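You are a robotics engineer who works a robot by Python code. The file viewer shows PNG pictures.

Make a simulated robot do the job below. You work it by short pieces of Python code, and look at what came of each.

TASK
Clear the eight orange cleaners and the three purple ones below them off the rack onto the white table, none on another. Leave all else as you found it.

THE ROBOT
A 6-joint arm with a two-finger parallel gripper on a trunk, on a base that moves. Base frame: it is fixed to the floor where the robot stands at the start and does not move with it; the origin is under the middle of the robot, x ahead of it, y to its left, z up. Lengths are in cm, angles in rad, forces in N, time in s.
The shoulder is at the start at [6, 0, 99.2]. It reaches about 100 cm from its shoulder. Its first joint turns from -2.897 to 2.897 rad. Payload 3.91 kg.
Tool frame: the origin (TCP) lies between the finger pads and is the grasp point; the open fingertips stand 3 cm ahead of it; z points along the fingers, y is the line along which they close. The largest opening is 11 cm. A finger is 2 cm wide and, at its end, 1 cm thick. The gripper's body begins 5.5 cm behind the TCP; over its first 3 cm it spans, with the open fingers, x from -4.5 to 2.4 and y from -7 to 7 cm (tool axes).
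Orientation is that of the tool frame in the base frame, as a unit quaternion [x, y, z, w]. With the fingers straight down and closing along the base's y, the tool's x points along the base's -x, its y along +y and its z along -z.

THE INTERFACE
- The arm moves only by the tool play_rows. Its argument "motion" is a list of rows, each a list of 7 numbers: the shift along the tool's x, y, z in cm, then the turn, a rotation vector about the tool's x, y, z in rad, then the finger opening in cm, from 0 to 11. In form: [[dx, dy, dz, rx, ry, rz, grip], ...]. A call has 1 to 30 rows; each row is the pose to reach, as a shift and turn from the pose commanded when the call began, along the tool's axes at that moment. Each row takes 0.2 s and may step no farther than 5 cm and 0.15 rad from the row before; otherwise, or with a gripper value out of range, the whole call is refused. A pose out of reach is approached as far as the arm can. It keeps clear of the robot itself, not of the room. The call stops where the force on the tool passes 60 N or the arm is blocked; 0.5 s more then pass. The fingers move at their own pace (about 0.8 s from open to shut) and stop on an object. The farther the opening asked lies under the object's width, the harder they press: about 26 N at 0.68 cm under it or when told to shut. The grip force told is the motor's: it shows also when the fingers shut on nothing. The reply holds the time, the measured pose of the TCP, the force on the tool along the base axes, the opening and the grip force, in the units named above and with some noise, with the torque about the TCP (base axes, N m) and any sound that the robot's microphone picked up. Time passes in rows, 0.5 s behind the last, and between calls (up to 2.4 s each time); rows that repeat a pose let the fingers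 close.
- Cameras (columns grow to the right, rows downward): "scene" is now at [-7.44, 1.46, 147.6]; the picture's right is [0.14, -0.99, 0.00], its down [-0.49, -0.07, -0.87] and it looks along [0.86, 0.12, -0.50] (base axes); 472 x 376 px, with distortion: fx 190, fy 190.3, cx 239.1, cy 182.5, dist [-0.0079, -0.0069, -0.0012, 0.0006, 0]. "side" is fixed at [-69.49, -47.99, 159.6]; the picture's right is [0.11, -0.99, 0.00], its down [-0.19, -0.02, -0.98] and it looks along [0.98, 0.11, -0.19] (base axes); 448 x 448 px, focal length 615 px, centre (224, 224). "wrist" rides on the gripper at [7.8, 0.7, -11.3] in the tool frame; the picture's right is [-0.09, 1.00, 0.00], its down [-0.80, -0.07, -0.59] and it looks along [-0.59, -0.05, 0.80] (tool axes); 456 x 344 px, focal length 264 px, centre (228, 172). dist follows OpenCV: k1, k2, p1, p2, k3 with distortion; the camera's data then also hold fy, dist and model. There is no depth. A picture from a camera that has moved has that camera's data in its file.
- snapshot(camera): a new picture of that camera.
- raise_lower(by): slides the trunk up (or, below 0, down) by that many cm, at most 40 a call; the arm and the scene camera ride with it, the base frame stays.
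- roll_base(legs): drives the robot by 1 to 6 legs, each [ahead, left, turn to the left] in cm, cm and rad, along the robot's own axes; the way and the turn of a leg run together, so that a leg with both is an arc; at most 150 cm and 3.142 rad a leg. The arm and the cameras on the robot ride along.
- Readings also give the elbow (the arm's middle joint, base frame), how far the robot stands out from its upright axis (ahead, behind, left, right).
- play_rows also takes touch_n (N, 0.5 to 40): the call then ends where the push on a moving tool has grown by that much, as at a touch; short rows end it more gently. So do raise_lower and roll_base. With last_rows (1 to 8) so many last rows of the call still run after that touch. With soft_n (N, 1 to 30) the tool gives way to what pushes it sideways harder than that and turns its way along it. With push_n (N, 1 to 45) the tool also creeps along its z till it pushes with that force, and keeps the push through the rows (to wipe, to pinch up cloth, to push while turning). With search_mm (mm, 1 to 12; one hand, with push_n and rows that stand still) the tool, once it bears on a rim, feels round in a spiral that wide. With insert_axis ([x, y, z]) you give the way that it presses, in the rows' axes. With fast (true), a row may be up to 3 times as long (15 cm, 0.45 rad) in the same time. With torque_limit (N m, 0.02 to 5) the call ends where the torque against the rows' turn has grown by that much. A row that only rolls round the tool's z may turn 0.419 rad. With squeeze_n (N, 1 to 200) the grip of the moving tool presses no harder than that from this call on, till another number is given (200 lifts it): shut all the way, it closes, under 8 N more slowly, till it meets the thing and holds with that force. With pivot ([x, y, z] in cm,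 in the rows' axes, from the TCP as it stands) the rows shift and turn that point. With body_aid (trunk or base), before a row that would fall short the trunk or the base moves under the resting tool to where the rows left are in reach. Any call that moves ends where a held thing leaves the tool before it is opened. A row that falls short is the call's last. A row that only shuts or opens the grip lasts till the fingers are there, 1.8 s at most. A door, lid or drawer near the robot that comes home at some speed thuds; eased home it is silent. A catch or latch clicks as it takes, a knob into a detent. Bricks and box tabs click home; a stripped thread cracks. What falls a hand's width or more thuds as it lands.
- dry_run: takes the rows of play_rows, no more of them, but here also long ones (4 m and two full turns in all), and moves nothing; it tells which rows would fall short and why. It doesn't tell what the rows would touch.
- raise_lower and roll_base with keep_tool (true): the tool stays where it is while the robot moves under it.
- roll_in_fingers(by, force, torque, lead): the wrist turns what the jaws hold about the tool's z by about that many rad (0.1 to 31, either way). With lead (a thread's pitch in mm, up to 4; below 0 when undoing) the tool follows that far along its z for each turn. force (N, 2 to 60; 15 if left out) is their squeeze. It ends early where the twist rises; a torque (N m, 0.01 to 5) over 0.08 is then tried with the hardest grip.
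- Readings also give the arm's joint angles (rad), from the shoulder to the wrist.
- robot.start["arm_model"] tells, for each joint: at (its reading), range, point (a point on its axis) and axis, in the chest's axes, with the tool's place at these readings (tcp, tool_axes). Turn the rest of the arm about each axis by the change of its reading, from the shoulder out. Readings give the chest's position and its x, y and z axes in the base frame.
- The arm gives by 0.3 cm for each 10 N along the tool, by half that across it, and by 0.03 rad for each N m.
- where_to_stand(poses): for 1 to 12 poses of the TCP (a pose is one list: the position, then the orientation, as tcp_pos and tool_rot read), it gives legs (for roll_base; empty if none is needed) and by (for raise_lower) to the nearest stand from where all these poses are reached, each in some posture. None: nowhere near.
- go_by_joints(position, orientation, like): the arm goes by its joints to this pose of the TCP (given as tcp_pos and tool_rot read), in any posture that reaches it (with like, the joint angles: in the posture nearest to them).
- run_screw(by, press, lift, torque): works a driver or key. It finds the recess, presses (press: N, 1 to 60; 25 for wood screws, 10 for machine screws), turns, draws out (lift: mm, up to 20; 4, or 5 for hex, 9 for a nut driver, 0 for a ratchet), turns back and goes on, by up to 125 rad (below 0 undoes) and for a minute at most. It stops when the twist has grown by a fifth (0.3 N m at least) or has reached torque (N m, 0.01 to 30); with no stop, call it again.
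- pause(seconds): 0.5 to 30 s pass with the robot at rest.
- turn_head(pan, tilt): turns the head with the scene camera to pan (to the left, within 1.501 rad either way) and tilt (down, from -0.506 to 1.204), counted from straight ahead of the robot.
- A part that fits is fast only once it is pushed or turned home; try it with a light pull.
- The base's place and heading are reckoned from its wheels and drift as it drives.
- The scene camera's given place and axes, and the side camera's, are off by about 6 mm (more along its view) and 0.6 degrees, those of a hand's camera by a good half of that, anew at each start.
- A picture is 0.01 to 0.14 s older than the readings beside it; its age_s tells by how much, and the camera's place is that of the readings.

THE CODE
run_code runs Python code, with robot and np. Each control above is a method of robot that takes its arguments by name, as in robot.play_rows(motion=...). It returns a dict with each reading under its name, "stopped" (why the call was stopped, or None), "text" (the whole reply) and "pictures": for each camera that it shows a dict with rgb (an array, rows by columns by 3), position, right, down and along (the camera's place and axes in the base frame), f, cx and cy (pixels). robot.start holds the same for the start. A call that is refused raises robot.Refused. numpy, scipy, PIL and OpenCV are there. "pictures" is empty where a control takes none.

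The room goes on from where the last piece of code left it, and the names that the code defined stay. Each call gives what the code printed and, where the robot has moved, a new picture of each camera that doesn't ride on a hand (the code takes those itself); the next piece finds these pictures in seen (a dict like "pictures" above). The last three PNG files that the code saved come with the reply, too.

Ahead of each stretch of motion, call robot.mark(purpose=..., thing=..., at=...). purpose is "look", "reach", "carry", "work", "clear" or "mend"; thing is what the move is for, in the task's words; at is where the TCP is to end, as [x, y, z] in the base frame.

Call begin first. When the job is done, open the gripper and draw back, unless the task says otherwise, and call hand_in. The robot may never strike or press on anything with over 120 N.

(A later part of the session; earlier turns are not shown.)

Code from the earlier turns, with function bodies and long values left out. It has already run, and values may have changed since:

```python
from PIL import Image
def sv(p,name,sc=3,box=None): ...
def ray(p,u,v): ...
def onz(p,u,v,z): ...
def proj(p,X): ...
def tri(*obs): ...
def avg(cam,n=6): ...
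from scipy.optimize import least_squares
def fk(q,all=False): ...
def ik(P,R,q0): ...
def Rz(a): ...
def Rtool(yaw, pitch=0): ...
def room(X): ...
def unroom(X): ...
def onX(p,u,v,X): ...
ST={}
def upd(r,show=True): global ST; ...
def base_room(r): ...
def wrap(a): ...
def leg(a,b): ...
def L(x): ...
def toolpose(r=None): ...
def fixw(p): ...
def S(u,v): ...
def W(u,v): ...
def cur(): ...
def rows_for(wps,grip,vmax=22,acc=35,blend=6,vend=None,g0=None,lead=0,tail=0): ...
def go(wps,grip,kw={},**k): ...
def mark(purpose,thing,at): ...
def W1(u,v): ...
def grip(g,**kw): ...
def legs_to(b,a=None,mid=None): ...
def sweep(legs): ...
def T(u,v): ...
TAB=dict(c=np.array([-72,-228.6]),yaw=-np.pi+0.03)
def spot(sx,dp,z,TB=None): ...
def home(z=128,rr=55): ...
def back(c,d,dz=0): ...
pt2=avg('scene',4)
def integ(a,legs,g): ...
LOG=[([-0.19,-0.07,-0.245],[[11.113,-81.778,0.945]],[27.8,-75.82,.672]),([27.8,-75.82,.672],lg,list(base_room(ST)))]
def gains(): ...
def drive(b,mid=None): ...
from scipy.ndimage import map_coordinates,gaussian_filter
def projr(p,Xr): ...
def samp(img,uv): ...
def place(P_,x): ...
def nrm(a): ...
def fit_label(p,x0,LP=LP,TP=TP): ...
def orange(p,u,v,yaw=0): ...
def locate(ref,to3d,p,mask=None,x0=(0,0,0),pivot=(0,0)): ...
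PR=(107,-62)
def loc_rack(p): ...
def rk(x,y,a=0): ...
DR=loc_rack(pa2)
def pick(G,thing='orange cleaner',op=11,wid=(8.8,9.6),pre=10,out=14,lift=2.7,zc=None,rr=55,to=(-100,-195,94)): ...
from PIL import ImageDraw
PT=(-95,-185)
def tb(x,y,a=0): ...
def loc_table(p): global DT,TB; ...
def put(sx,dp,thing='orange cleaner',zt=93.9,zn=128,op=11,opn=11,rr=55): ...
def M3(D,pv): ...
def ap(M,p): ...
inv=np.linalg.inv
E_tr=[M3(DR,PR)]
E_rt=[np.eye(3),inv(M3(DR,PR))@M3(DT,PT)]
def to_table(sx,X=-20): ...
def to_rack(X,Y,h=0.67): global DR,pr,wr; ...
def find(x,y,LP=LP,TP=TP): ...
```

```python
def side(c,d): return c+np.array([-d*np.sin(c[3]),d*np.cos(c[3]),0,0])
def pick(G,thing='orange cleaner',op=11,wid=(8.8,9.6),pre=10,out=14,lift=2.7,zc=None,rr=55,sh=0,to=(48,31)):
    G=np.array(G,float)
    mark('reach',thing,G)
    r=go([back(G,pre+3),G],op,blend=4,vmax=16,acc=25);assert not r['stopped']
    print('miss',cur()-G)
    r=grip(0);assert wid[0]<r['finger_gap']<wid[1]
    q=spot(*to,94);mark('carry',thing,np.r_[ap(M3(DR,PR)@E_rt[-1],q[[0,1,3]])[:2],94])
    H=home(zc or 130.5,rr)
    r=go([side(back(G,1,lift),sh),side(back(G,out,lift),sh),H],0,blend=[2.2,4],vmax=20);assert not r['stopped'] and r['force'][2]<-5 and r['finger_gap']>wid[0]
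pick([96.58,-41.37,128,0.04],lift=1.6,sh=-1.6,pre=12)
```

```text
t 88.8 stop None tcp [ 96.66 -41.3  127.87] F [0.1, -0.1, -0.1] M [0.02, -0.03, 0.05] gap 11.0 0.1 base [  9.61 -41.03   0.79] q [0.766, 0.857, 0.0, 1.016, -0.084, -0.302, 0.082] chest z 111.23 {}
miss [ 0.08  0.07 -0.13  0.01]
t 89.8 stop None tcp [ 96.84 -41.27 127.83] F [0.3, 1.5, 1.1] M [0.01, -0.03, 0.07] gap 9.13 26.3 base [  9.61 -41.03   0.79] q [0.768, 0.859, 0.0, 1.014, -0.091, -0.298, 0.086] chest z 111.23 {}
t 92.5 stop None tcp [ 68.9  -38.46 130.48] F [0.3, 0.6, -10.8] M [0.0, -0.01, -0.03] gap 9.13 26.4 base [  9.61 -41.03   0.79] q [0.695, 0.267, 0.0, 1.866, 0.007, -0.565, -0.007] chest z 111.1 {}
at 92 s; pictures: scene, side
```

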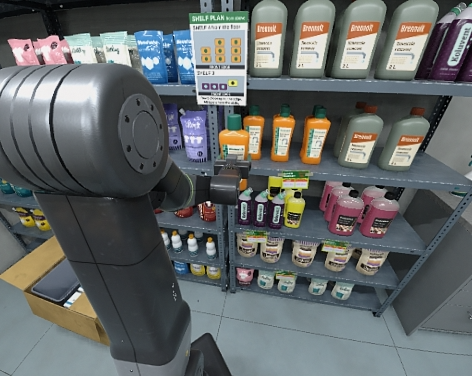

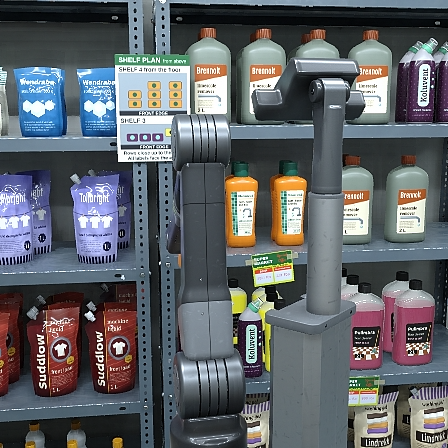

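```python
to_table(48)
```

```text
aim [ -25.91 -178.15   -2.36]
min [ -25.92 -178.15  -85.21 -191.78] max [ 16.54 -42.74  72.65 -42.51] end [ -25.92 -178.15  -85.21 -180.51]
gains [np.float64(0.9986), np.float64(1.011), np.float64(0.9863)]
t 100.6 stop None tcp [ -84.57 -180.86  130.42] F [0.4, 0.0, -8.7] M [-0.01, 0.01, 0.01] gap 9.13 25.7 base [ -25.02 -175.1    -2.3 ] q [0.695, 0.267, 0.0, 1.866, 0.007, -0.565, -0.007] chest z 111.22 {}
shift [-2.209, 0.84, 0.142] inliers 10 of 54
table [ -68.62 -224.31   -2.97]
base in table ref [ -22.26 -186.27   -2.45]
at 101 s; pictures: scene, side, t.png
```

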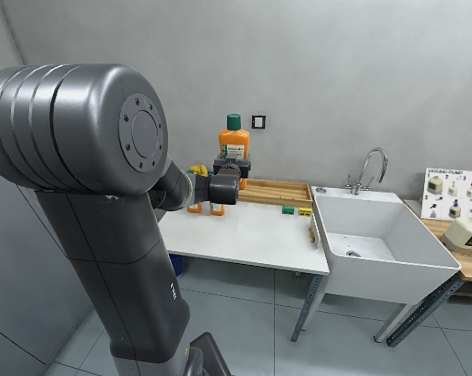

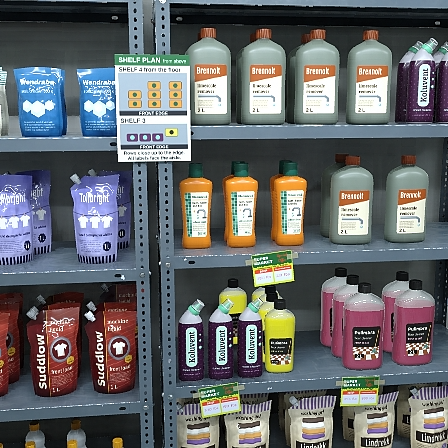

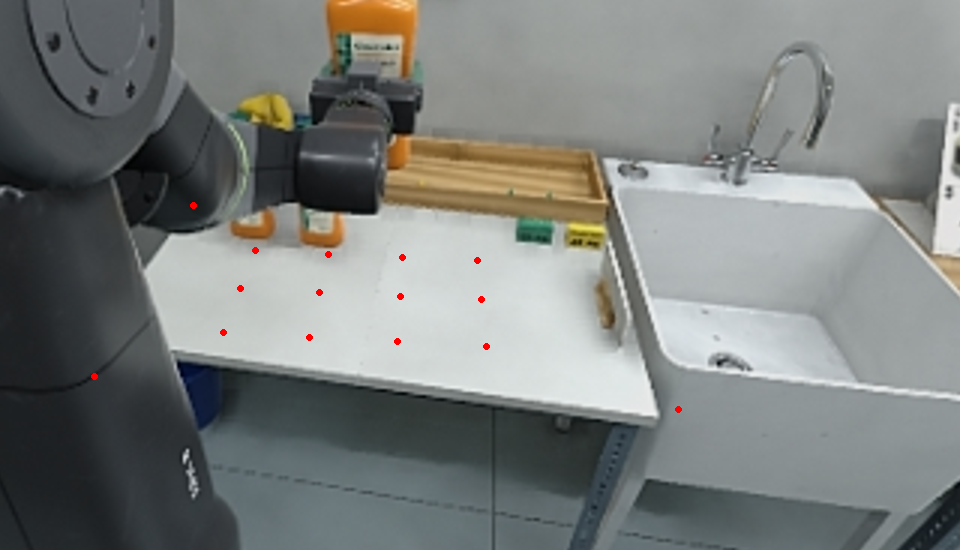

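```python
from scipy import ndimage as ndi
def table_feats(p):
    g=p['rgb'].mean(2);pts=[]
    for u in range(196,330,2):
        col=gaussian_filter(g[222:335,u],.7);d=np.gradient(col);i=int(np.argmin(d[1:-1]))+1
        o=.5*(d[i-1]-d[i+1])/(d[i-1]-2*d[i]+d[i+1]+1e-9)
        pts.append(room(onz(p,u,222+i+o,79))[:2])
    pts=np.array(pts);rng=np.random.default_rng(0);best=None
    for it in range(200):
        a,b=pts[rng.choice(len(pts),2,replace=False)];n=np.array([a[1]-b[1],b[0]-a[0]]);n/=np.linalg.norm(n)
        inl=np.abs((pts-a)@n)<.4
        if best is None or inl.sum()>best.sum(): best=inl
    m=pts[best].mean(0);n=np.linalg.svd(pts[best]-m)[2][1];n=n*-np.sign(n[0])
    c=p['rgb'];Y=(c[...,1]>.8*c[...,0])&(c[...,0]-c[...,2]>60)&(c[...,0]>c[...,1]*.95);Y[:,:262]=0;Y[:185]=0;Y[260:]=0;Y[:,400:]=0
    lab,k=ndi.label(ndi.binary_dilation(Y,iterations=1));i=1+np.argmax(ndi.sum(Y,lab,range(1,k+1)));v,u=ndi.center_of_mass(lab==i)
    yb=room(onz(p,u,v,82.5))[:2];dep=(yb-m)@n
    print('edge inliers',best.sum(),'block depth',round(dep,1),'px',round(u),round(v))
    return yb-dep*n,np.arctan2(-n[1],-n[0])
F0=table_feats(pt2)
def loc_table(p):
    global DT,TB
    f,a=table_feats(p);da=a-F0[1]
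    DT=np.r_[f-(Rz(da)[:2,:2]@(F0[0]-PT)+PT),da]
    q=tb(-72.4,-228.8,TAB['yaw']);TB=dict(c=q[:2],yaw=q[2]);print('table',q,DT)
    im=Image.fromarray(p['rgb'].astype(np.uint8)).resize((472*3,376*3),Image.BICUBIC);d=ImageDraw.Draw(im)
    for sx,dp in [(0,0),(30,0),(91,0),(0,45)]+[(a,b) for a in (18,33,48,63) for b in (31,20.5,10)]:
        u,v=(projr(p,spot(sx,dp,81,TB)[:3])[0]+.5)*3;d.ellipse([u-3,v-3,u+3,v+3],fill='red')
    im.crop((380,480,1230,920)).save('t.png')
ptt=avg('scene',3);loc_table(ptt);E_rt[-1]=inv(M3(DR,PR))@M3(DT,PT)
def ontab(p,u,v,z=81):
    X=room(onz(p,(u+380)/3-.5,(v+480)/3-.5,z))[:2]-TB['c'];y=TB['yaw'];return np.array([X@[np.sin(y),-np.cos(y)],X@[np.cos(y),np.sin(y)]])
print(ontab(ptt,202,158),ontab(ptt,271,167))
```

```text
edge inliers 38 block depth 52.4 px 325 197
edge inliers 52 block depth 50.6 px 288 198
table [ -77.41 -219.76   -3.06] [-7.16  7.87  0.05]
[ 7.72 27.84] [22.73 27.36]
at 101 s; pictures: t.png
```

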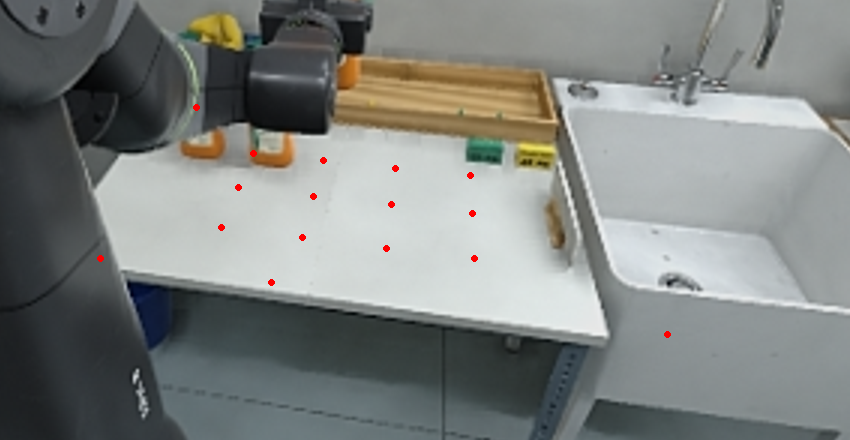

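```python
def table_feats(p):
    g=p['rgb'].mean(2);pts=[]
    for u in range(190,330,2):
        col=gaussian_filter(g[222:335,u],.7);d=np.gradient(col);i=int(np.argmin(d[1:-1]))+1
        o=np.clip(.5*(d[i-1]-d[i+1])/(d[i-1]-2*d[i]+d[i+1]+1e-9),-1,1)
        pts.append(room(onz(p,u,222+i+o,79))[:2])
    pts=np.array(pts);rng=np.random.default_rng(0);best=None
    for it in range(200):
        a,b=pts[rng.choice(len(pts),2,replace=False)];n=np.array([a[1]-b[1],b[0]-a[0]]);n/=np.linalg.norm(n)
        inl=np.abs((pts-a)@n)<.4
        if best is None or inl.sum()>best.sum(): best=inl
    m=pts[best].mean(0);n=np.linalg.svd(pts[best]-m)[2][1];n=n*-np.sign(n[0])
    c=p['rgb'];Y=(c[...,1]-c[...,0]>35)&(c[...,1]-c[...,2]>10);Y[:,:252]=0;Y[:190]=0;Y[260:]=0;Y[:,380:]=0
    lab,k=ndi.label(ndi.binary_dilation(Y,iterations=1));cs=[ndi.center_of_mass(lab==i) for i in range(1,k+1) if (Y&(lab==i)).sum()>25];v,u=max(cs,key=lambda a:a[1])
    yb=room(onz(p,u,v,82.5))[:2];dep=(yb-m)@n
    print('edge inliers',best.sum(),'block depth',round(dep,1),'px',round(u),round(v))
    return yb-dep*n,np.arctan2(-n[1],-n[0])
F0=table_feats(pt2);print(F0)
loc_table(ptt);E_rt[-1]=inv(M3(DR,PR))@M3(DT,PT)
print(ontab(ptt,202,158),ontab(ptt,271,167),ontab(ptt,608,336))
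```

```text
edge inliers 39 block depth 39.6 px 343 210
(array([ -74.35, -153.32]), np.float64(0.02785666559512412))
edge inliers 53 block depth 38.3 px 288 209
table [ -76.72 -229.23   -3.06] [-6.43 -1.59  0.05]
[17.2  27.79] [32.21 27.32] [91.53 -1.59]
at 101 s; pictures: t.png
```

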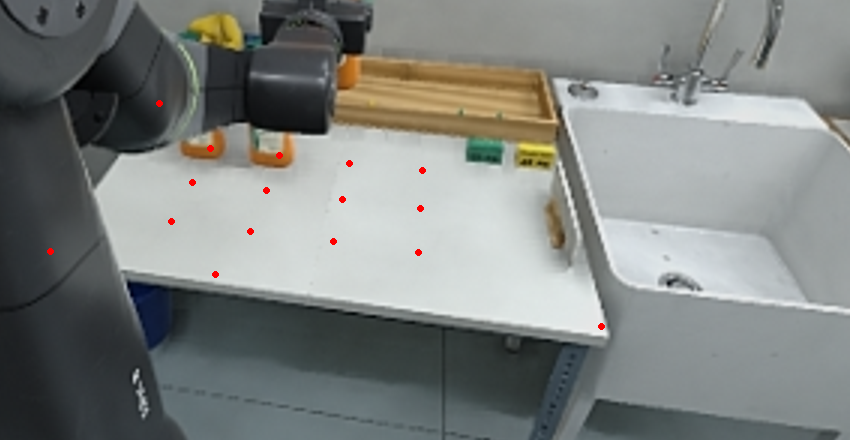

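```python
_tf=table_feats
import inspect
def table_feats(p):
    g=p['rgb'].mean(2);pts=[]
    for u in range(170,330,2):
        col=gaussian_filter(g[222:335,u],.7);d=np.gradient(col);i=int(np.argmin(d[1:-1]))+1
        o=np.clip(.5*(d[i-1]-d[i+1])/(d[i-1]-2*d[i]+d[i+1]+1e-9),-1,1)
        pts.append(room(onz(p,u,222+i+o,79))[:2])
    pts=np.array(pts);rng=np.random.default_rng(0);best=None
    for it in range(200):
        a,b=pts[rng.choice(len(pts),2,replace=False)];n=np.array([a[1]-b[1],b[0]-a[0]]);n/=np.linalg.norm(n)
        inl=np.abs((pts-a)@n)<.4
        if best is None or inl.sum()>best.sum(): best=inl
    m=pts[best].mean(0);n=np.linalg.svd(pts[best]-m)[2][1];n=n*-np.sign(n[0])
    c=p['rgb'];Y=(c[...,1]-c[...,0]>35)&(c[...,1]-c[...,2]>10);Y[:,:240]=0;Y[:190]=0;Y[260:]=0;Y[:,380:]=0
    lab,k=ndi.label(ndi.binary_dilation(Y,iterations=1));cs=[ndi.center_of_mass(lab==i) for i in range(1,k+1) if (Y&(lab==i)).sum()>25];v,u=max(cs,key=lambda a:a[1])
    yb=room(onz(p,u,v,82.5))[:2];dep=(yb-m)@n
    print('edge inliers',best.sum(),'block depth',round(dep,1),'px',round(u),round(v))
    return yb,np.arctan2(-n[1],-n[0])
F0=table_feats(pt2);loc_table(ptt);E_rt[-1]=inv(M3(DR,PR))@M3(DT,PT)
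print(ontab(ptt,202,158),ontab(ptt,271,167),ontab(ptt,608,336))
import os;os.remove('t.png')
put(47.3,31.5)
```

```text
edge inliers 39 block depth 39.6 px 343 210
edge inliers 54 block depth 38.3 px 288 209
table [ -75.39 -229.13   -3.06] [-5.1  -1.48  0.05]
[17.2  29.12] [32.21 28.65] [91.54 -0.26]
t 104.2 stop None tcp [-110.74 -184.25   95.48] F [0.3, 0.3, -10.0] M [-0.01, 0.03, 0.0] gap 9.13 26.2 base [ -25.02 -175.09   -2.3 ] q [0.681, 1.332, 0.0, 1.075, 0.106, -0.843, -0.072] chest z 111.08 {}
t 105.9 stop stopped in row 6: the force on the tool changed by as much as was asked; the commanded pose now lies on the row's line, as far along as the tool got tcp [-110.39 -184.44   93.76] F [-0.8, 0.7, -7.2] M [0.0, 0.05, -0.02] gap 9.13 26.0 base [ -25.02 -175.1    -2.3 ] q [0.677, 1.363, 0.0, 1.063, 0.108, -0.864, -0.072] chest z 111.08 {}
t 106.7 stop None tcp [-110.36 -184.5    93.78] F [0.1, -0.3, -0.7] M [0.01, 0.01, -0.02] gap 11.01 0.0 base [ -25.02 -175.1    -2.3 ] q [0.675, 1.365, 0.0, 1.061, 0.11, -0.862, -0.072] chest z 111.17 {}
t 110.7 stop None tcp [ -84.31 -180.53  128.04] F [-0.1, 0.0, -0.6] M [0.0, 0.0, -0.01] gap 11.01 0.1 base [ -25.02 -175.1    -2.3 ] q [0.707, 0.314, 0.0, 1.904, -0.021, -0.649, 0.016] chest z 111.17 {}
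at 111 s; pictures: scene, side
```

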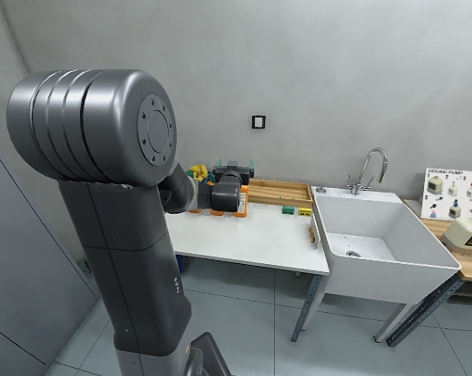

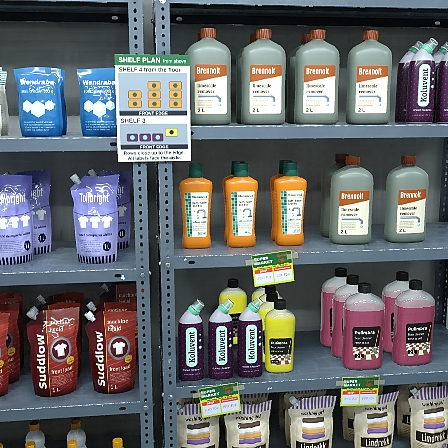

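```python
def gains(sg):
    Lg=[x for x in LOG[1:] if np.sign(x[1][0][2])==sg]
    f=lambda g:np.concatenate([(lambda e:np.r_[e[:2],60*wrap(e[2])])(integ(a,l,g[[0,0,1]])-b) for a,l,b in Lg]+[(g-[1.005,.982])*80])
    return least_squares(f,np.ones(2)).x[[0,0,1]]
def drive(b,mid=None):
    a=base_room(ST);lg=legs_to(b,mid=mid);sweep(lg);g=gains(np.sign(lg[0][2]));print('gains',[round(float(x),4) for x in g])
    lg=[[float(v) for v in np.array(l)/g] for l in lg]
    r=upd(robot.roll_base(legs=lg));LOG.append((a,lg,base_room(ST)));return r
def to_rack(X,Y,h=0.67,thing='orange cleaner',at=None):
    global DR,pr,wr
    if at is not None: mark('reach',thing,np.r_[ap(M3(DT,PT)@E_tr[-1],[at[0],at[1],0])[:2],at[2]])
    b=np.mean([ap(M3(DT,PT)@E,[X,Y,h]) for E in E_tr],0);print('aim',b)
    r=drive(b);assert not r['stopped']
    pr=avg('scene',3);wr=fixw(avg('wrist',3));sv(wr,'w.png',1.5)
    DR=loc_rack(pr);E_tr.append(inv(M3(DT,PT))@M3(DR,PR));print('base in rack ref',ap(inv(M3(DR,PR)),base_room(ST)))
to_rack(29,-74,at=[114,-79,128])
B=find(114,-79)
```

```text
aim [ 14.78 -69.44   0.72]
min [ -23.64 -174.39  -82.68 -197.25] max [ 17.96 -69.44  75.34 -71.03] end [ 14.79 -69.44  74.3  -71.03]
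gains [1.0049, 1.0049, 0.9958]
t 118.8 stop None tcp [ 71.49 -70.8  128.  ] F [1.0, 1.2, -0.1] M [0.04, 0.01, 0.04] gap 11.01 0.0 base [ 12.04 -70.6    0.74] q [0.707, 0.314, 0.0, 1.904, -0.021, -0.649, 0.016] chest z 111.2 {}
shift [-13.651, 8.484, 0.045] inliers 656 of 1058
base in rack ref [ 25.01 -75.43   0.7 ]
expected [101.1  -70.19   0.02]
bottle [101.02, -69.234, 0.076, -0.1] ncc 0.886 ref [113.96 -78.04   0.03]
at 119 s; pictures: scene, side, w.png
```

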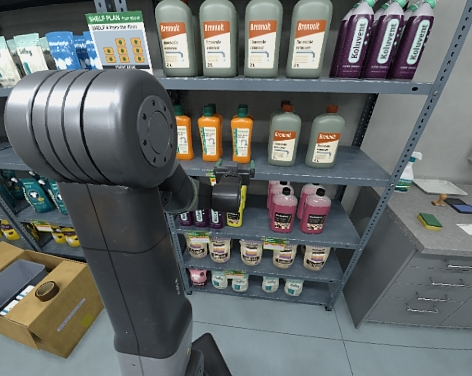

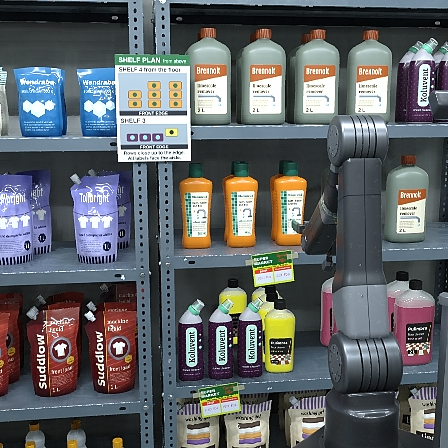

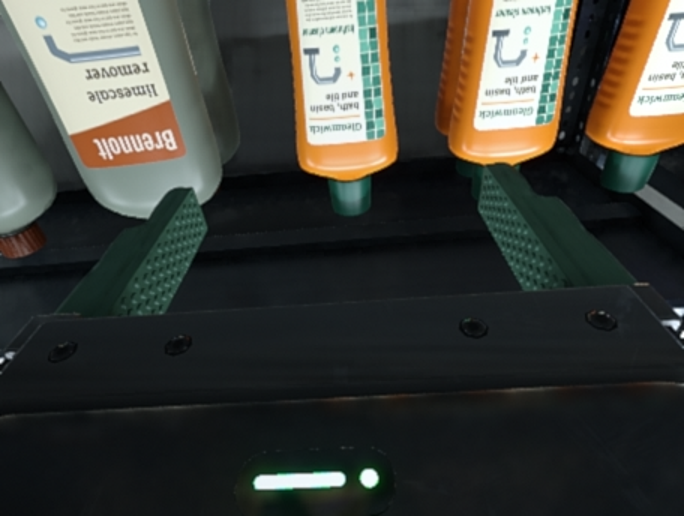

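```python
def aim(B,wy=.5):
    yaw=wy*B[2]+(1-wy)*(DR[2]-.02);cs=[];ws=[]
    for z in (128,130,132,134):
        y=np.arange(-7,7,.05);c=samp(wr['rgb'],projr(wr,place(np.stack([0*y-.7,y,0*y+z],1),[B[0],B[1],yaw])))
        o=c[:,0]-c[:,2];m=o>.62*o.max();cs.append((y[m].min()+y[m].max())/2);ws.append(y[m].max()-y[m].min())
    print('outline centre',np.array(cs),'width',np.array(ws))
    f=B[:2]-2.95*np.array([np.cos(B[2]),np.sin(B[2])]);g=f+2.95*np.array([np.cos(yaw),np.sin(yaw)])
    print('label-based',g,'outline-based y',B[1]+np.median(cs))
    assert abs(g[1]-B[1]-np.median(cs))<.35
    return np.r_[g[0],(g[1]+B[1]+np.median(cs))/2,128.1,yaw]
G=aim(B)
pick(G,pre=14,out=20,to=(63,31))
to_table(62)
```

```text
outline centre [-0.03 -0.03 -0.03 -0.03] width [8.75 9.15 9.45 9.95]
label-based [101.02 -69.31] outline-based y -69.25903284155925
t 122.3 stop None tcp [101.07 -69.17 127.89] F [0.9, 1.5, -0.4] M [-0.01, 0.02, 0.01] gap 11.01 0.1 base [ 12.04 -70.6    0.74] q [0.7, 0.888, 0.0, 0.948, -0.059, -0.269, 0.054] chest z 111.04 {}
miss [ 0.04  0.11 -0.21  0.01]
t 123.9 stop None tcp [101.06 -69.19 128.09] F [0.3, -2.5, 1.8] M [0.0, -0.09, 0.0] gap 9.15 25.7 base [ 12.05 -70.6    0.74] q [0.7, 0.888, 0.0, 0.946, -0.061, -0.264, 0.059] chest z 111.04 {}
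t 126.5 stop None tcp [ 71.52 -70.51 130.36] F [0.0, -0.4, -9.4] M [0.02, 0.01, 0.0] gap 9.15 25.9 base [ 12.05 -70.6    0.74] q [0.695, 0.271, 0.0, 1.868, 0.017, -0.574, -0.01] chest z 111.1 {}
aim [ -28.56 -163.26   -2.35]
min [ -28.56 -163.27  -87.96 -188.27] max [ 14.38 -71.92  72.39 -74.13] end [ -28.56 -163.27  -87.96 -166.18]
gains [0.9974, 0.9974, 0.9766]
t 134.5 stop None tcp [ -92.32 -161.5   130.16] F [0.0, 0.0, -9.4] M [-0.05, 0.02, 0.02] gap 9.15 25.7 base [ -32.97 -160.94   -2.39] q [0.695, 0.271, 0.0, 1.869, 0.014, -0.578, -0.009] chest z 111.13 {}
edge inliers 44 block depth 38.6 px 249 210
table [ -75.22 -230.04   -3.04] [-5.88 -2.95  0.07]
base in table ref [ -25.35 -162.88   -2.46]
at 134 s; pictures: scene, side, t.png
```

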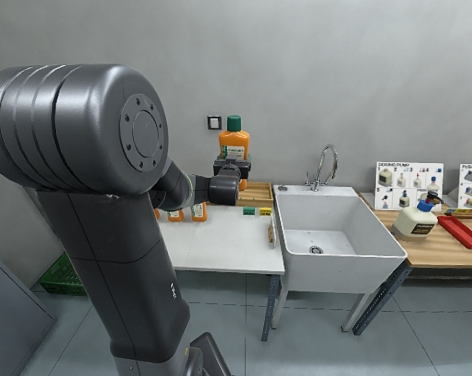

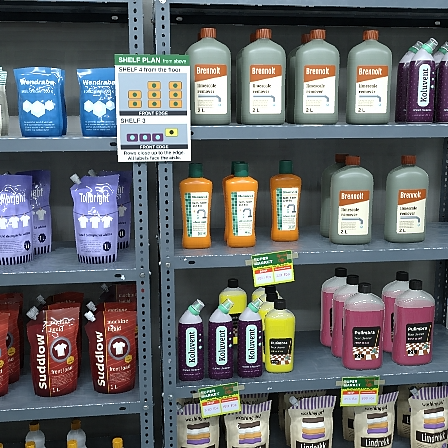

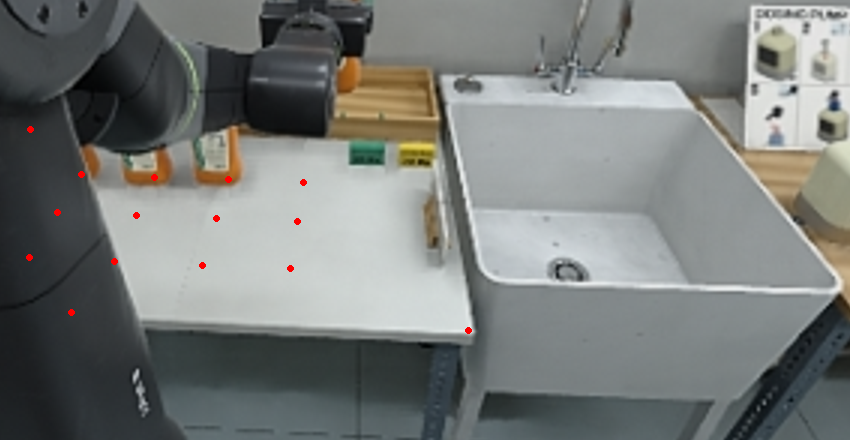

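```python
put(61.6,31.5)
sv(avg('scene',1),'a.png',3,(120,160,380,300))
to_rack(31,-58,at=[114.5,-62.5,128])
B=find(114.5,-62.8);G=aim(B)
```

```text
t 138.3 stop None tcp [-112.84 -172.02   95.53] F [0.0, 0.7, -8.7] M [-0.01, 0.05, -0.01] gap 9.15 25.6 base [ -32.93 -160.92   -2.39] q [0.548, 1.265, 0.0, 1.281, 0.11, -0.977, -0.058] chest z 111.13 {}
t 140.0 stop stopped in row 6: the force on the tool changed by as much as was asked; the commanded pose now lies on the row's line, as far along as the tool got tcp [-112.83 -171.85   94.08] F [-1.4, -0.2, -6.9] M [-0.03, 0.05, 0.02] gap 9.15 25.8 base [ -32.94 -160.93   -2.39] q [0.55, 1.3, 0.0, 1.264, 0.113, -0.998, -0.061] chest z 111.12 {}
t 141.8 stop None tcp [-112.72 -171.96   93.98] F [0.7, -0.8, -0.6] M [0.0, 0.02, 0.01] gap 10.94 0.1 base [ -32.93 -160.92   -2.39] q [0.548, 1.3, 0.0, 1.264, 0.115, -0.997, -0.063] chest z 111.14 {}
t 145.8 stop None tcp [ -92.37 -161.43  128.1 ] F [-0.4, -0.6, 0.3] M [-0.01, -0.01, -0.01] gap 10.94 0.1 base [ -32.93 -160.92   -2.39] q [0.703, 0.319, 0.0, 1.899, -0.012, -0.654, 0.007] chest z 111.09 {}
aim [ 12.63 -52.12   0.74]
min [ -31.43 -160.27  -90.81 -180.77] max [ 15.71 -52.11  73.31 -52.28] end [ 12.64 -52.11  72.08 -52.28]
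gains [1.002, 1.002, 0.9982]
t 153.9 stop None tcp [ 75.12 -57.41 127.92] F [-0.1, -0.3, 0.6] M [0.03, 0.0, 0.01] gap 10.94 0.0 base [ 15.89 -54.43   0.7 ] q [0.702, 0.318, 0.0, 1.899, -0.01, -0.653, 0.005] chest z 111.08 {}
shift [-16.455, 11.126, 0.045] inliers 391 of 907
base in rack ref [ 32.26 -62.16   0.65]
expected [ 98.07 -51.33   0.03]
bottle [97.004, -50.721, 0.068, -0.015] ncc 0.894 ref [113.46 -62.14   0.02]
outline centre [-0.03 -0.    0.05  0.05] width [ 9.05  9.4   9.6  10.  ]
label-based [ 97.01 -50.78] outline-based y -50.69638752429442
at 154 s; pictures: scene, side, a.png, w.png
```

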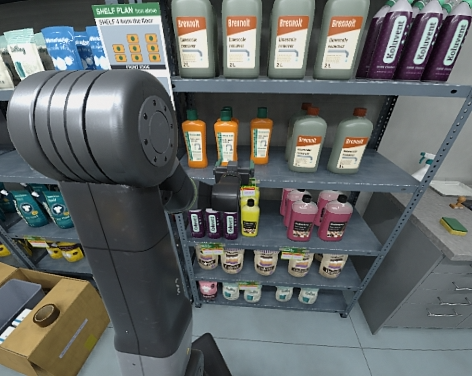

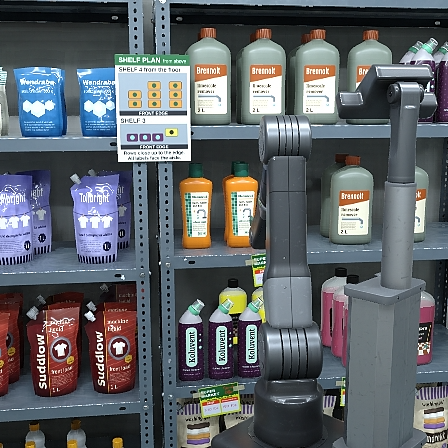

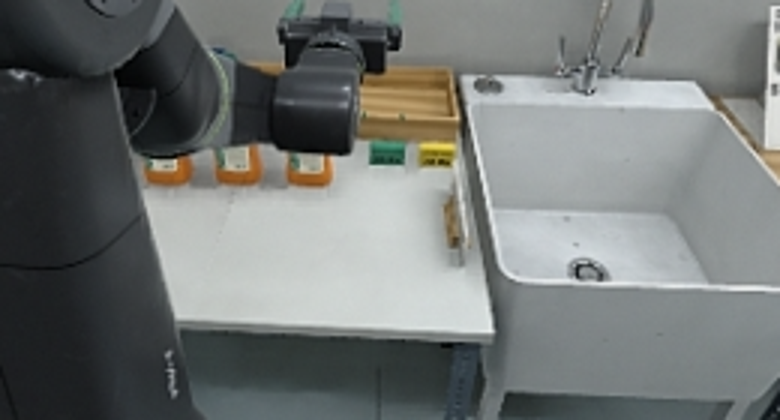

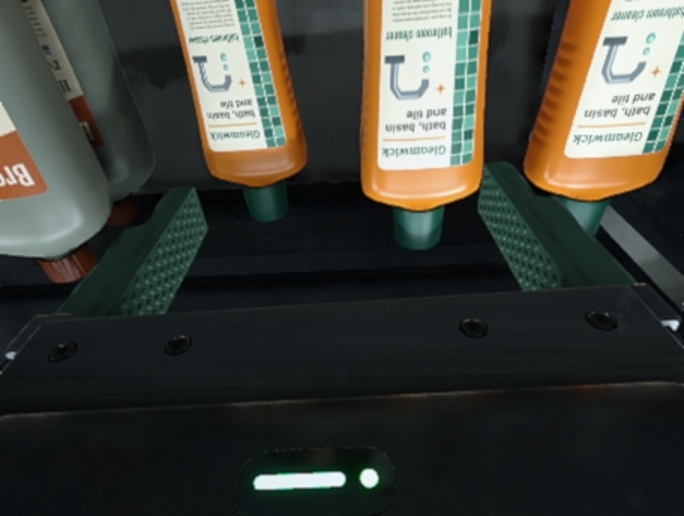

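```python
pick(G,pre=10.5,out=15,rr=52,to=(17,21))
to_table(19,X=-16)
```

```text
t 157.2 stop None tcp [ 97.31 -50.71 128.04] F [0.2, 0.4, 0.4] M [0.02, 0.04, 0.04] gap 10.94 0.2 base [ 15.89 -54.43   0.7 ] q [0.599, 0.721, 0.0, 1.218, 0.15, -0.375, -0.143] chest z 111.14 {}
miss [ 0.31  0.03 -0.06 -0.  ]
t 158.2 stop None tcp [ 97.09 -50.82 128.2 ] F [1.2, -1.7, 1.0] M [0.01, -0.07, -0.01] gap 9.19 25.8 base [ 15.89 -54.43   0.7 ] q [0.599, 0.719, 0.0, 1.218, 0.155, -0.372, -0.147] chest z 111.14 {}
t 161.2 stop None tcp [ 72.26 -57.1  130.57] F [0.4, -0.6, -10.1] M [0.03, -0.08, 0.0] gap 9.19 26.1 base [ 15.89 -54.43   0.7 ] q [0.695, 0.208, 0.0, 1.936, 0.0, -0.572, -0.002] chest z 111.13 {}
aim [ -24.26 -203.65   -2.35]
min [ -24.26 -203.66  -80.63 -213.32] max [ 22.7  -56.32  74.98 -61.14] end [ -24.26 -203.66  -80.63 -206.45]
gains [0.9977, 0.9977, 0.9805]
t 169.9 stop None tcp [ -88.34 -199.36  130.54] F [-0.3, -0.5, -9.9] M [0.01, 0.03, -0.01] gap 9.19 25.5 base [ -31.85 -201.24   -2.42] q [0.695, 0.208, 0.0, 1.934, 0.002, -0.572, -0.002] chest z 111.09 {}
edge inliers 54 block depth 38.2 px 316 209
table [ -81.21 -225.73   -3.06] [-11.1    1.81   0.05]
base in table ref [ -21.81 -206.97   -2.48]
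at 170 s; pictures: scene, side, t.png
```

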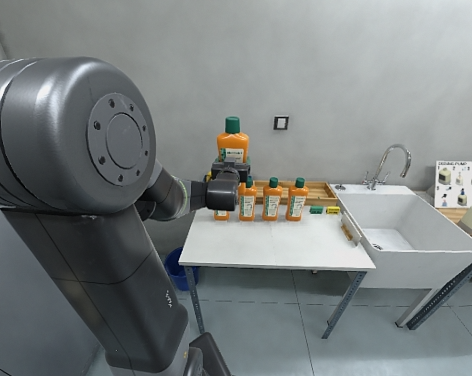

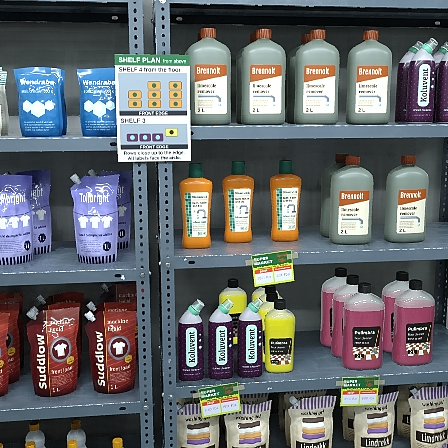

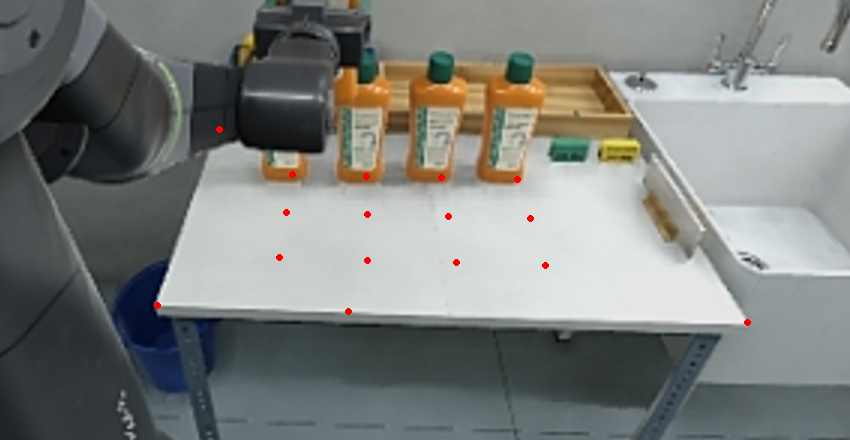

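```python
put(17,21)
sv(avg('scene',1),'a.png',3,(150,160,410,300))
to_rack(30,-44.5,at=[114,-48,128])
B=find(114,-48);G=aim(B)
sv(wr,'w.png',2)
```

```text
t 173.7 stop None tcp [-103.7  -210.48   95.4 ] F [0.1, 0.5, -10.2] M [-0.01, -0.01, 0.02] gap 9.19 25.8 base [ -31.85 -201.24   -2.42] q [0.496, 1.208, 0.0, 1.541, 0.15, -1.187, -0.061] chest z 111.03 {}
t 175.2 stop stopped in row 5: the force on the tool changed by as much as was asked; the commanded pose now lies on the row's line, as far along as the tool got tcp [-103.7  -210.47   94.1 ] F [0.0, 0.0, -8.9] M [0.0, 0.03, 0.02] gap 9.19 26.6 base [ -31.85 -201.24   -2.42] q [0.496, 1.237, 0.0, 1.532, 0.15, -1.208, -0.058] chest z 111.02 {}
t 175.9 stop None tcp [-103.73 -210.49   94.13] F [0.4, 0.5, -0.1] M [-0.06, -0.02, -0.01] gap 10.97 0.1 base [ -31.85 -201.24   -2.42] q [0.496, 1.239, 0.0, 1.529, 0.15, -1.204, -0.058] chest z 111.15 {}
t 179.8 stop None tcp [ -91.5  -199.69  127.88] F [-0.5, 0.4, 0.1] M [-0.02, 0.02, -0.01] gap 10.97 0.0 base [ -31.85 -201.24   -2.42] q [0.682, 0.318, 0.0, 1.888, 0.033, -0.635, -0.026] chest z 111.14 {}
aim [  8.66 -35.53   0.72]
min [ -29.85 -199.97  -89.52 -207.14] max [ 17.41 -35.52  72.17 -37.22] end [  8.67 -35.52  68.31 -37.22]
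gains [0.9999, 0.9999, 0.9945]
t 189.3 stop None tcp [ 69.06 -39.16 127.74] F [-0.4, -0.6, -0.3] M [0.01, 0.04, 0.01] gap 10.97 0.2 base [  9.23 -34.77   0.67] q [0.682, 0.318, 0.0, 1.888, 0.033, -0.635, -0.028] chest z 111.13 {}
shift [-20.573, 12.817, 0.071] inliers 113 of 726
base in rack ref [ 31.02 -42.16   0.6 ]
expected [ 92.42 -34.72   0.05]
bottle [92.964, -34.351, 0.069, 0.058] ncc 0.873 ref [114.57 -47.67  -0.  ]
outline centre [-0.03 -0.03 -0.05 -0.1 ] width [8.65 9.05 9.4  9.8 ]
label-based [ 92.97 -34.38] outline-based y -34.38819817368858
at 189 s; pictures: scene, side, a.png, w.png
```

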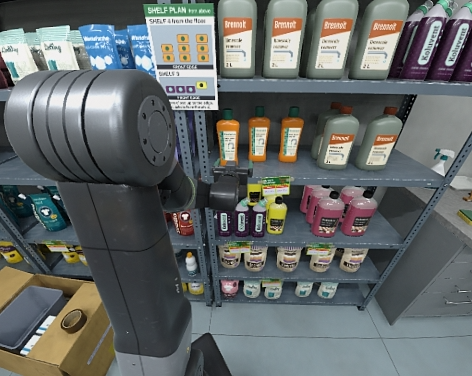

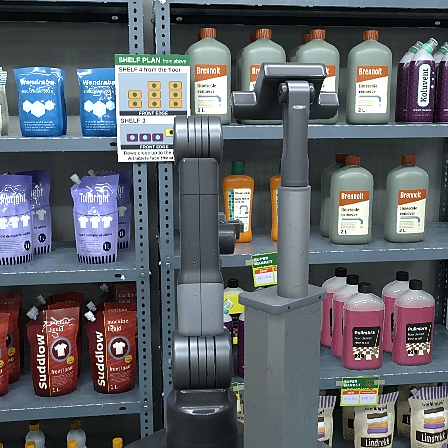

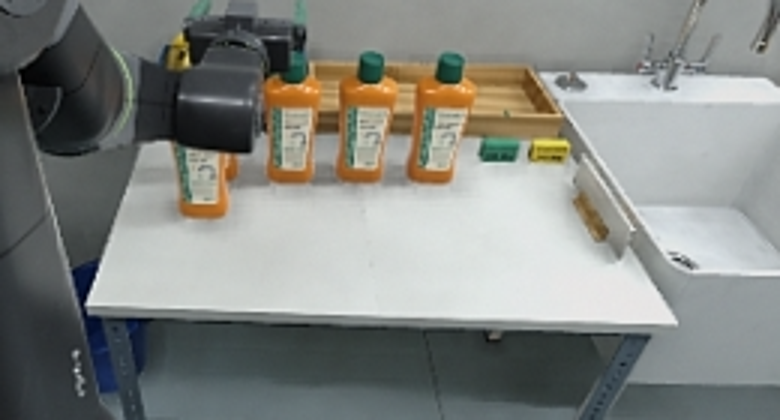

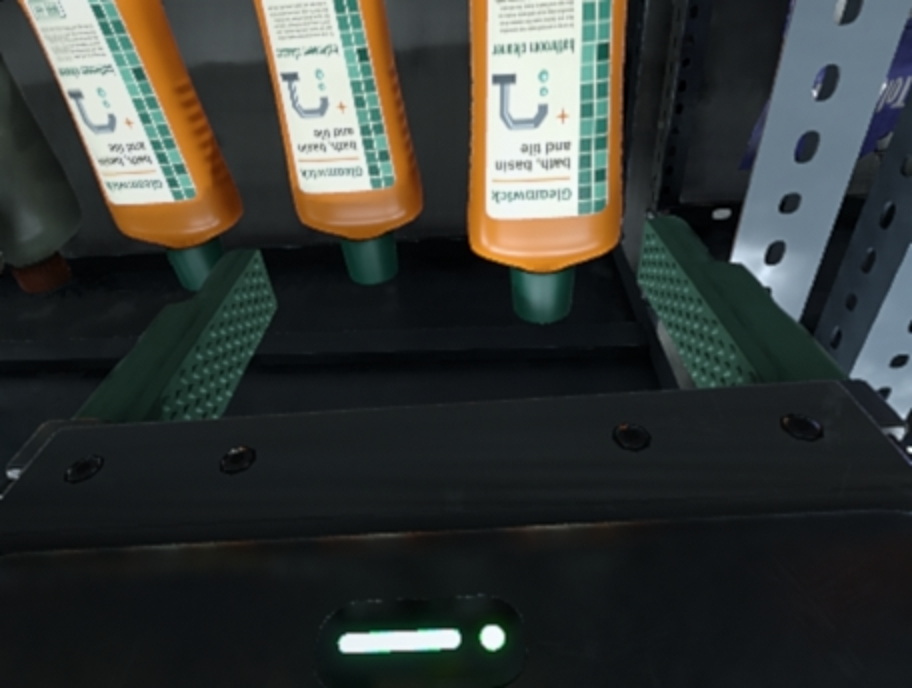

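```python
for X in [80.5,81.5,82.5]:
    a=onX(wr,765/2,110/2,X);b=onX(wr,878/2,110/2,X);h=[onX(wr,u/2,v/2,X)[2] for u,v in [(826,82),(807,147),(790,203),(775,253)]]
    print(X,a,b,np.diff(h),[round(float((a[:2]-G[:2])@[-np.sin(y),np.cos(y)]),2) for y in (.06,.09,.12)])
for y in (.06,.1):
    G[3]=y
    b=base_room(ST);Pc=Rz(-b[2])@(G[:3]-[b[0],b[1],111.15]);print(ik(Pc,Rtool(y-b[2]),ST['joint angles']))
```

```text
80.5 [ 80.5  -26.9  126.37] [ 80.5  -22.53 126.72] [2.45 2.41 2.44] [8.22, 8.57, 8.92]
81.5 [ 81.5  -26.42 126.63] [ 81.5  -21.86 127.  ] [2.56 2.52 2.54] [8.64, 8.96, 9.28]
82.5 [ 82.5  -25.94 126.9 ] [ 82.5  -21.19 127.28] [2.67 2.62 2.65] [9.06, 9.35, 9.63]
(array([ 0.63,  0.77,  0.  ,  1.17, -0.07, -0.37,  0.06]), np.float64(1.0266026985841166e-13))
(array([ 0.65,  0.78,  0.  ,  1.19, -0.21, -0.4 ,  0.19]), np.float64(1.0942521265124817e-13))
at 189 s; pictures: none, as the robot has not moved
```

```python
G[3]=0.09
pick(G,pre=11,out=16,lift=1.7,sh=-1.6,rr=52,to=(32,21))
to_table(34,X=-15)
```

```text
t 192.8 stop None tcp [ 93.05 -34.47 128.27] F [-0.7, -1.0, -0.8] M [0.01, -0.03, 0.03] gap 10.97 0.0 base [  9.23 -34.78   0.67] q [0.641, 0.764, 0.0, 1.189, -0.159, -0.387, 0.148] chest z 111.19 {}
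miss [ 0.08 -0.08  0.17 -0.01]
t 193.9 stop None tcp [ 93.06 -34.45 128.23] F [0.3, 2.2, 0.4] M [0.0, -0.02, -0.06] gap 9.19 26.3 base [  9.23 -34.77   0.67] q [0.641, 0.764, 0.0, 1.189, -0.161, -0.386, 0.152] chest z 111.19 {}
t 197.1 stop None tcp [ 65.62 -39.3  130.68] F [0.2, -0.4, -9.7] M [0.0, -0.02, -0.01] gap 9.19 26.1 base [  9.23 -34.78   0.67] q [0.698, 0.197, 0.0, 1.944, -0.009, -0.572, 0.005] chest z 111.18 {}
aim [ -25.08 -189.84   -2.32]
min [ -25.08 -189.85  -81.51 -198.82] max [ 17.23 -36.69  68.51 -43.31] end [ -25.08 -189.85  -81.51 -193.88]
gains [0.9986, 0.9986, 0.9871]
t 206.0 stop None tcp [ -80.3  -199.17  130.56] F [0.5, 0.4, -9.5] M [0.02, 0.01, 0.0] gap 9.19 25.9 base [ -24.2  -192.24   -2.27] q [0.698, 0.197, 0.0, 1.944, -0.009, -0.572, 0.005] chest z 111.29 {}
edge inliers 49 block depth 39.6 px 325 206
table [ -83.58 -225.66   -3.05] [-13.93   1.61   0.06]
base in table ref [ -11.01 -199.23   -2.33]
at 206 s; pictures: scene, side, t.png
```

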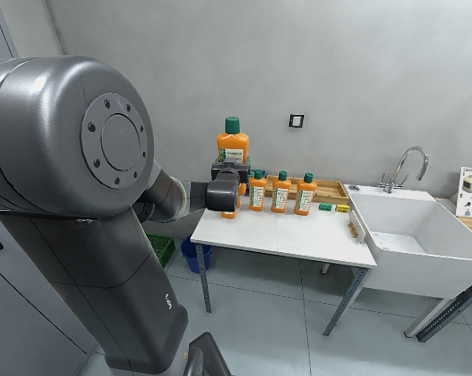

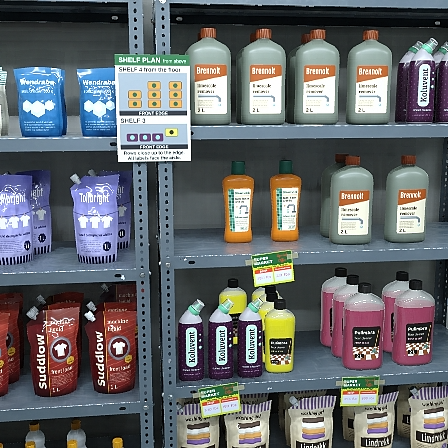

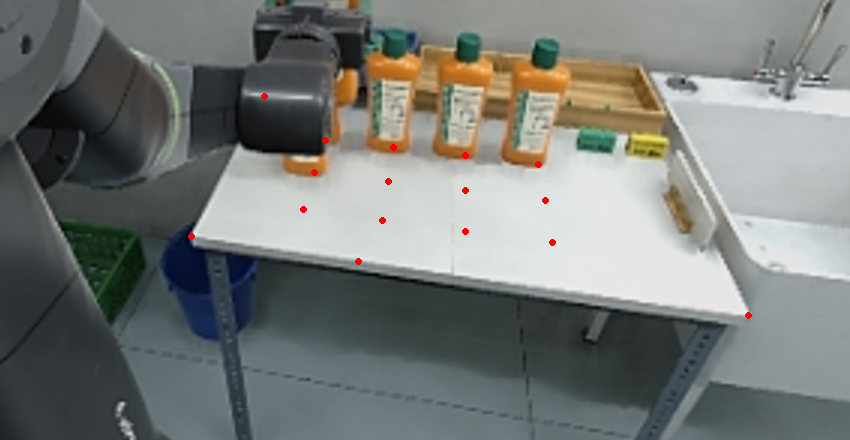

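```python
put(32,21.5,zt=94.05)
sv(avg('scene',1),'a.png',3,(150,160,410,300))
to_rack(33,-58,at=[120.5,-62.5,128])
B=find(120.3,-62.6);G=aim(B)
def chk(G):
    b=base_room(ST);Pc=Rz(-b[2])@(G[:3]-[b[0],b[1],ST['chest position'][2]]);q,e=ik(Pc,Rtool(G[3]-b[2]),[.7,.8,0,1.2,0,-.5,0]);print('q',q,round(e,2))
chk(G);chk(back(G,1,2.7))
```

```text
t 210.0 stop None tcp [-108.2 -195.5   95.5] F [-0.3, -0.2, -10.1] M [-0.02, 0.02, 0.02] gap 9.19 26.3 base [ -24.18 -192.23   -2.27] q [0.81, 1.312, 0.0, 1.155, -0.042, -0.901, 0.026] chest z 111.09 {}
t 211.5 stop stopped in row 5: the force on the tool changed by as much as was asked; the commanded pose now lies on the row's line, as far along as the tool got tcp [-107.98 -195.78   94.26] F [-0.4, -0.8, -8.6] M [-0.04, 0.02, -0.02] gap 9.19 26.4 base [ -24.18 -192.23   -2.27] q [0.806, 1.339, 0.0, 1.148, -0.035, -0.92, 0.023] chest z 111.08 {}
t 212.9 stop None tcp [-108.   -195.84   94.08] F [0.0, -0.1, 0.5] M [0.03, 0.02, 0.02] gap 10.99 0.1 base [ -24.18 -192.23   -2.27] q [0.805, 1.344, 0.0, 1.143, -0.033, -0.918, 0.012] chest z 111.1 {}
t 216.9 stop None tcp [ -83.14 -199.64  127.82] F [-0.2, 0.5, 0.1] M [0.02, 0.02, 0.02] gap 10.99 0.1 base [ -24.18 -192.23   -2.27] q [0.695, 0.311, 0.0, 1.908, 0.002, -0.649, -0.002] chest z 111.13 {}
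aim [  8.04 -48.14   0.73]
min [ -22.53 -191.05  -81.17 -206.84] max [ 15.46 -48.13  70.65 -49.2 ] end [  8.04 -48.13  67.46 -49.2 ]
gains [1.001, 1.001, 0.993]
t 225.3 stop None tcp [ 70.71 -52.12 127.96] F [0.0, -0.6, 0.0] M [-0.03, 0.01, 0.03] gap 10.99 0.0 base [ 11.69 -47.     0.66] q [0.695, 0.311, 0.0, 1.908, 0.002, -0.649, -0.002] chest z 111.19 {}
shift [-25.483, 15.279, 0.064] inliers 303 of 860
base in rack ref [ 37.3  -57.79   0.6 ]
expected [ 94.83 -46.47   0.04]
bottle [95.311, -46.46, 0.083, -0.03] ncc 0.879 ref [120.78 -62.63   0.02]
outline centre [-0.   -0.03 -0.03 -0.03] width [8.8  9.15 9.45 9.95]
label-based [ 95.32 -46.52] outline-based y -46.48459055578524
q [ 0.62  0.77  0.    1.18 -0.07 -0.38  0.07] 0.0
q [ 0.62  0.72  0.    1.18 -0.08 -0.33  0.08] 0.0
at 225 s; pictures: scene, side, a.png, w.png
```

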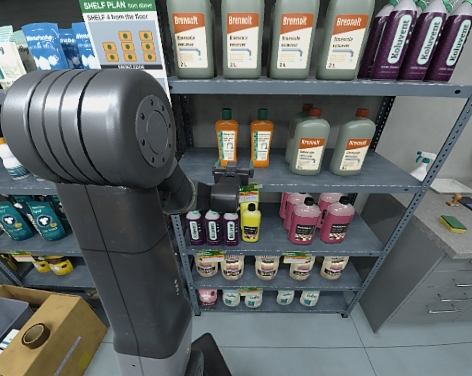

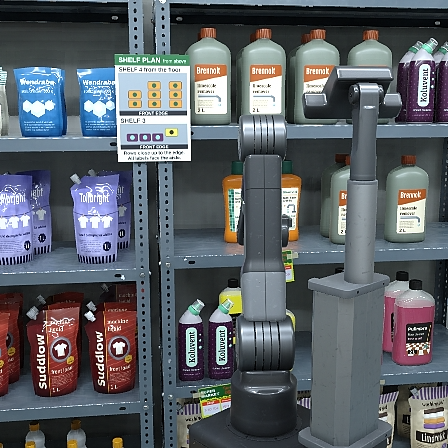

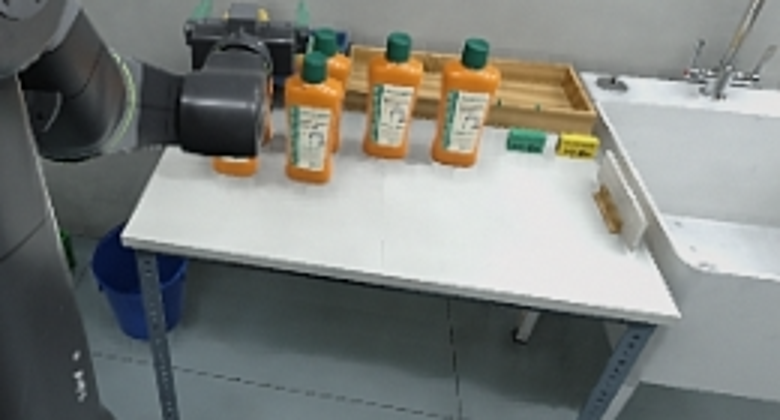

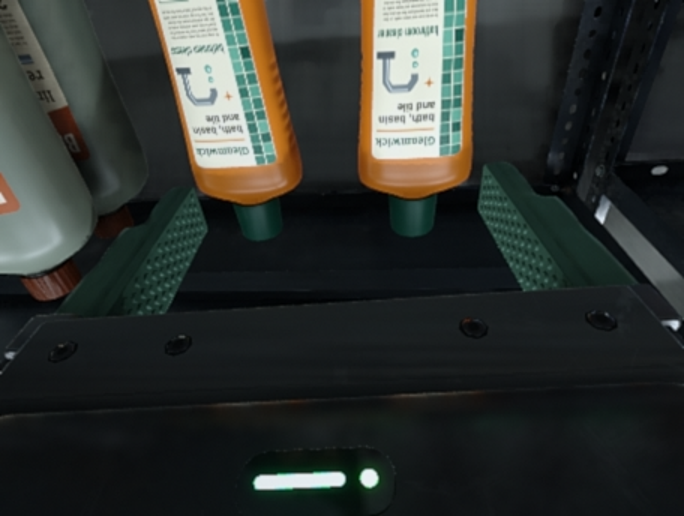

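```python
def to_table(sx,X=-20,mid=None):
    b=np.mean([ap(M3(DR,PR)@E,[X,-228.8+sx,0.73-np.pi]) for E in E_rt],0);print('aim',b)
    r=drive(b,mid);assert not r['stopped'];loc_table(avg('scene',3));E_rt.append(inv(M3(DR,PR))@M3(DT,PT))
    print('base in table ref',ap(inv(M3(DT,PT)),base_room(ST)))
pick(G,pre=11,out=20,rr=49,to=(47,21))
to_table(48,X=-16,mid=(-8,0))
```

```text
t 228.8 stop None tcp [ 95.29 -46.28 128.12] F [0.1, -0.9, 0.6] M [0.02, -0.01, 0.0] gap 10.99 0.0 base [ 11.69 -47.     0.66] q [0.618, 0.766, 0.0, 1.175, -0.056, -0.37, 0.054] chest z 111.13 {}
miss [-0.03  0.22  0.02 -0.  ]
t 230.2 stop None tcp [ 95.29 -46.34 128.08] F [-0.6, 0.0, -0.1] M [0.1, -0.03, -0.05] gap 9.14 26.5 base [ 11.69 -47.     0.66] q [0.62, 0.766, 0.0, 1.176, -0.061, -0.374, 0.059] chest z 111.12 {}
t 233.5 stop None tcp [ 65.06 -51.82 130.45] F [-0.1, 1.0, -10.3] M [-0.02, 0.0, 0.03] gap 9.14 26.0 base [ 11.69 -47.     0.66] q [0.695, 0.141, 0.0, 2.009, 0.002, -0.579, -0.007] chest z 111.23 {}
aim [ -33.54 -172.47   -2.33]
min [ -33.54 -172.47  -87.03 -183.41] max [ 13.9  -48.84  65.54 -55.66] end [ -33.54 -172.47  -87.03 -175.5 ]
gains [1.0009, 1.0009, 0.9853]
t 241.5 stop None tcp [ -87.6  -175.14  130.36] F [0.2, -0.9, -9.0] M [-0.01, -0.01, 0.01] gap 9.14 26.1 base [ -33.97 -171.36   -2.33] q [0.695, 0.141, 0.0, 2.011, 0.002, -0.579, -0.007] chest z 111.13 {}
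edge inliers 43 block depth 38.1 px 283 204
table [ -87.07 -225.19   -3.04] [-17.83   1.83   0.07]
base in table ref [ -15.48 -179.02   -2.4 ]
at 242 s; pictures: scene, side, t.png
```

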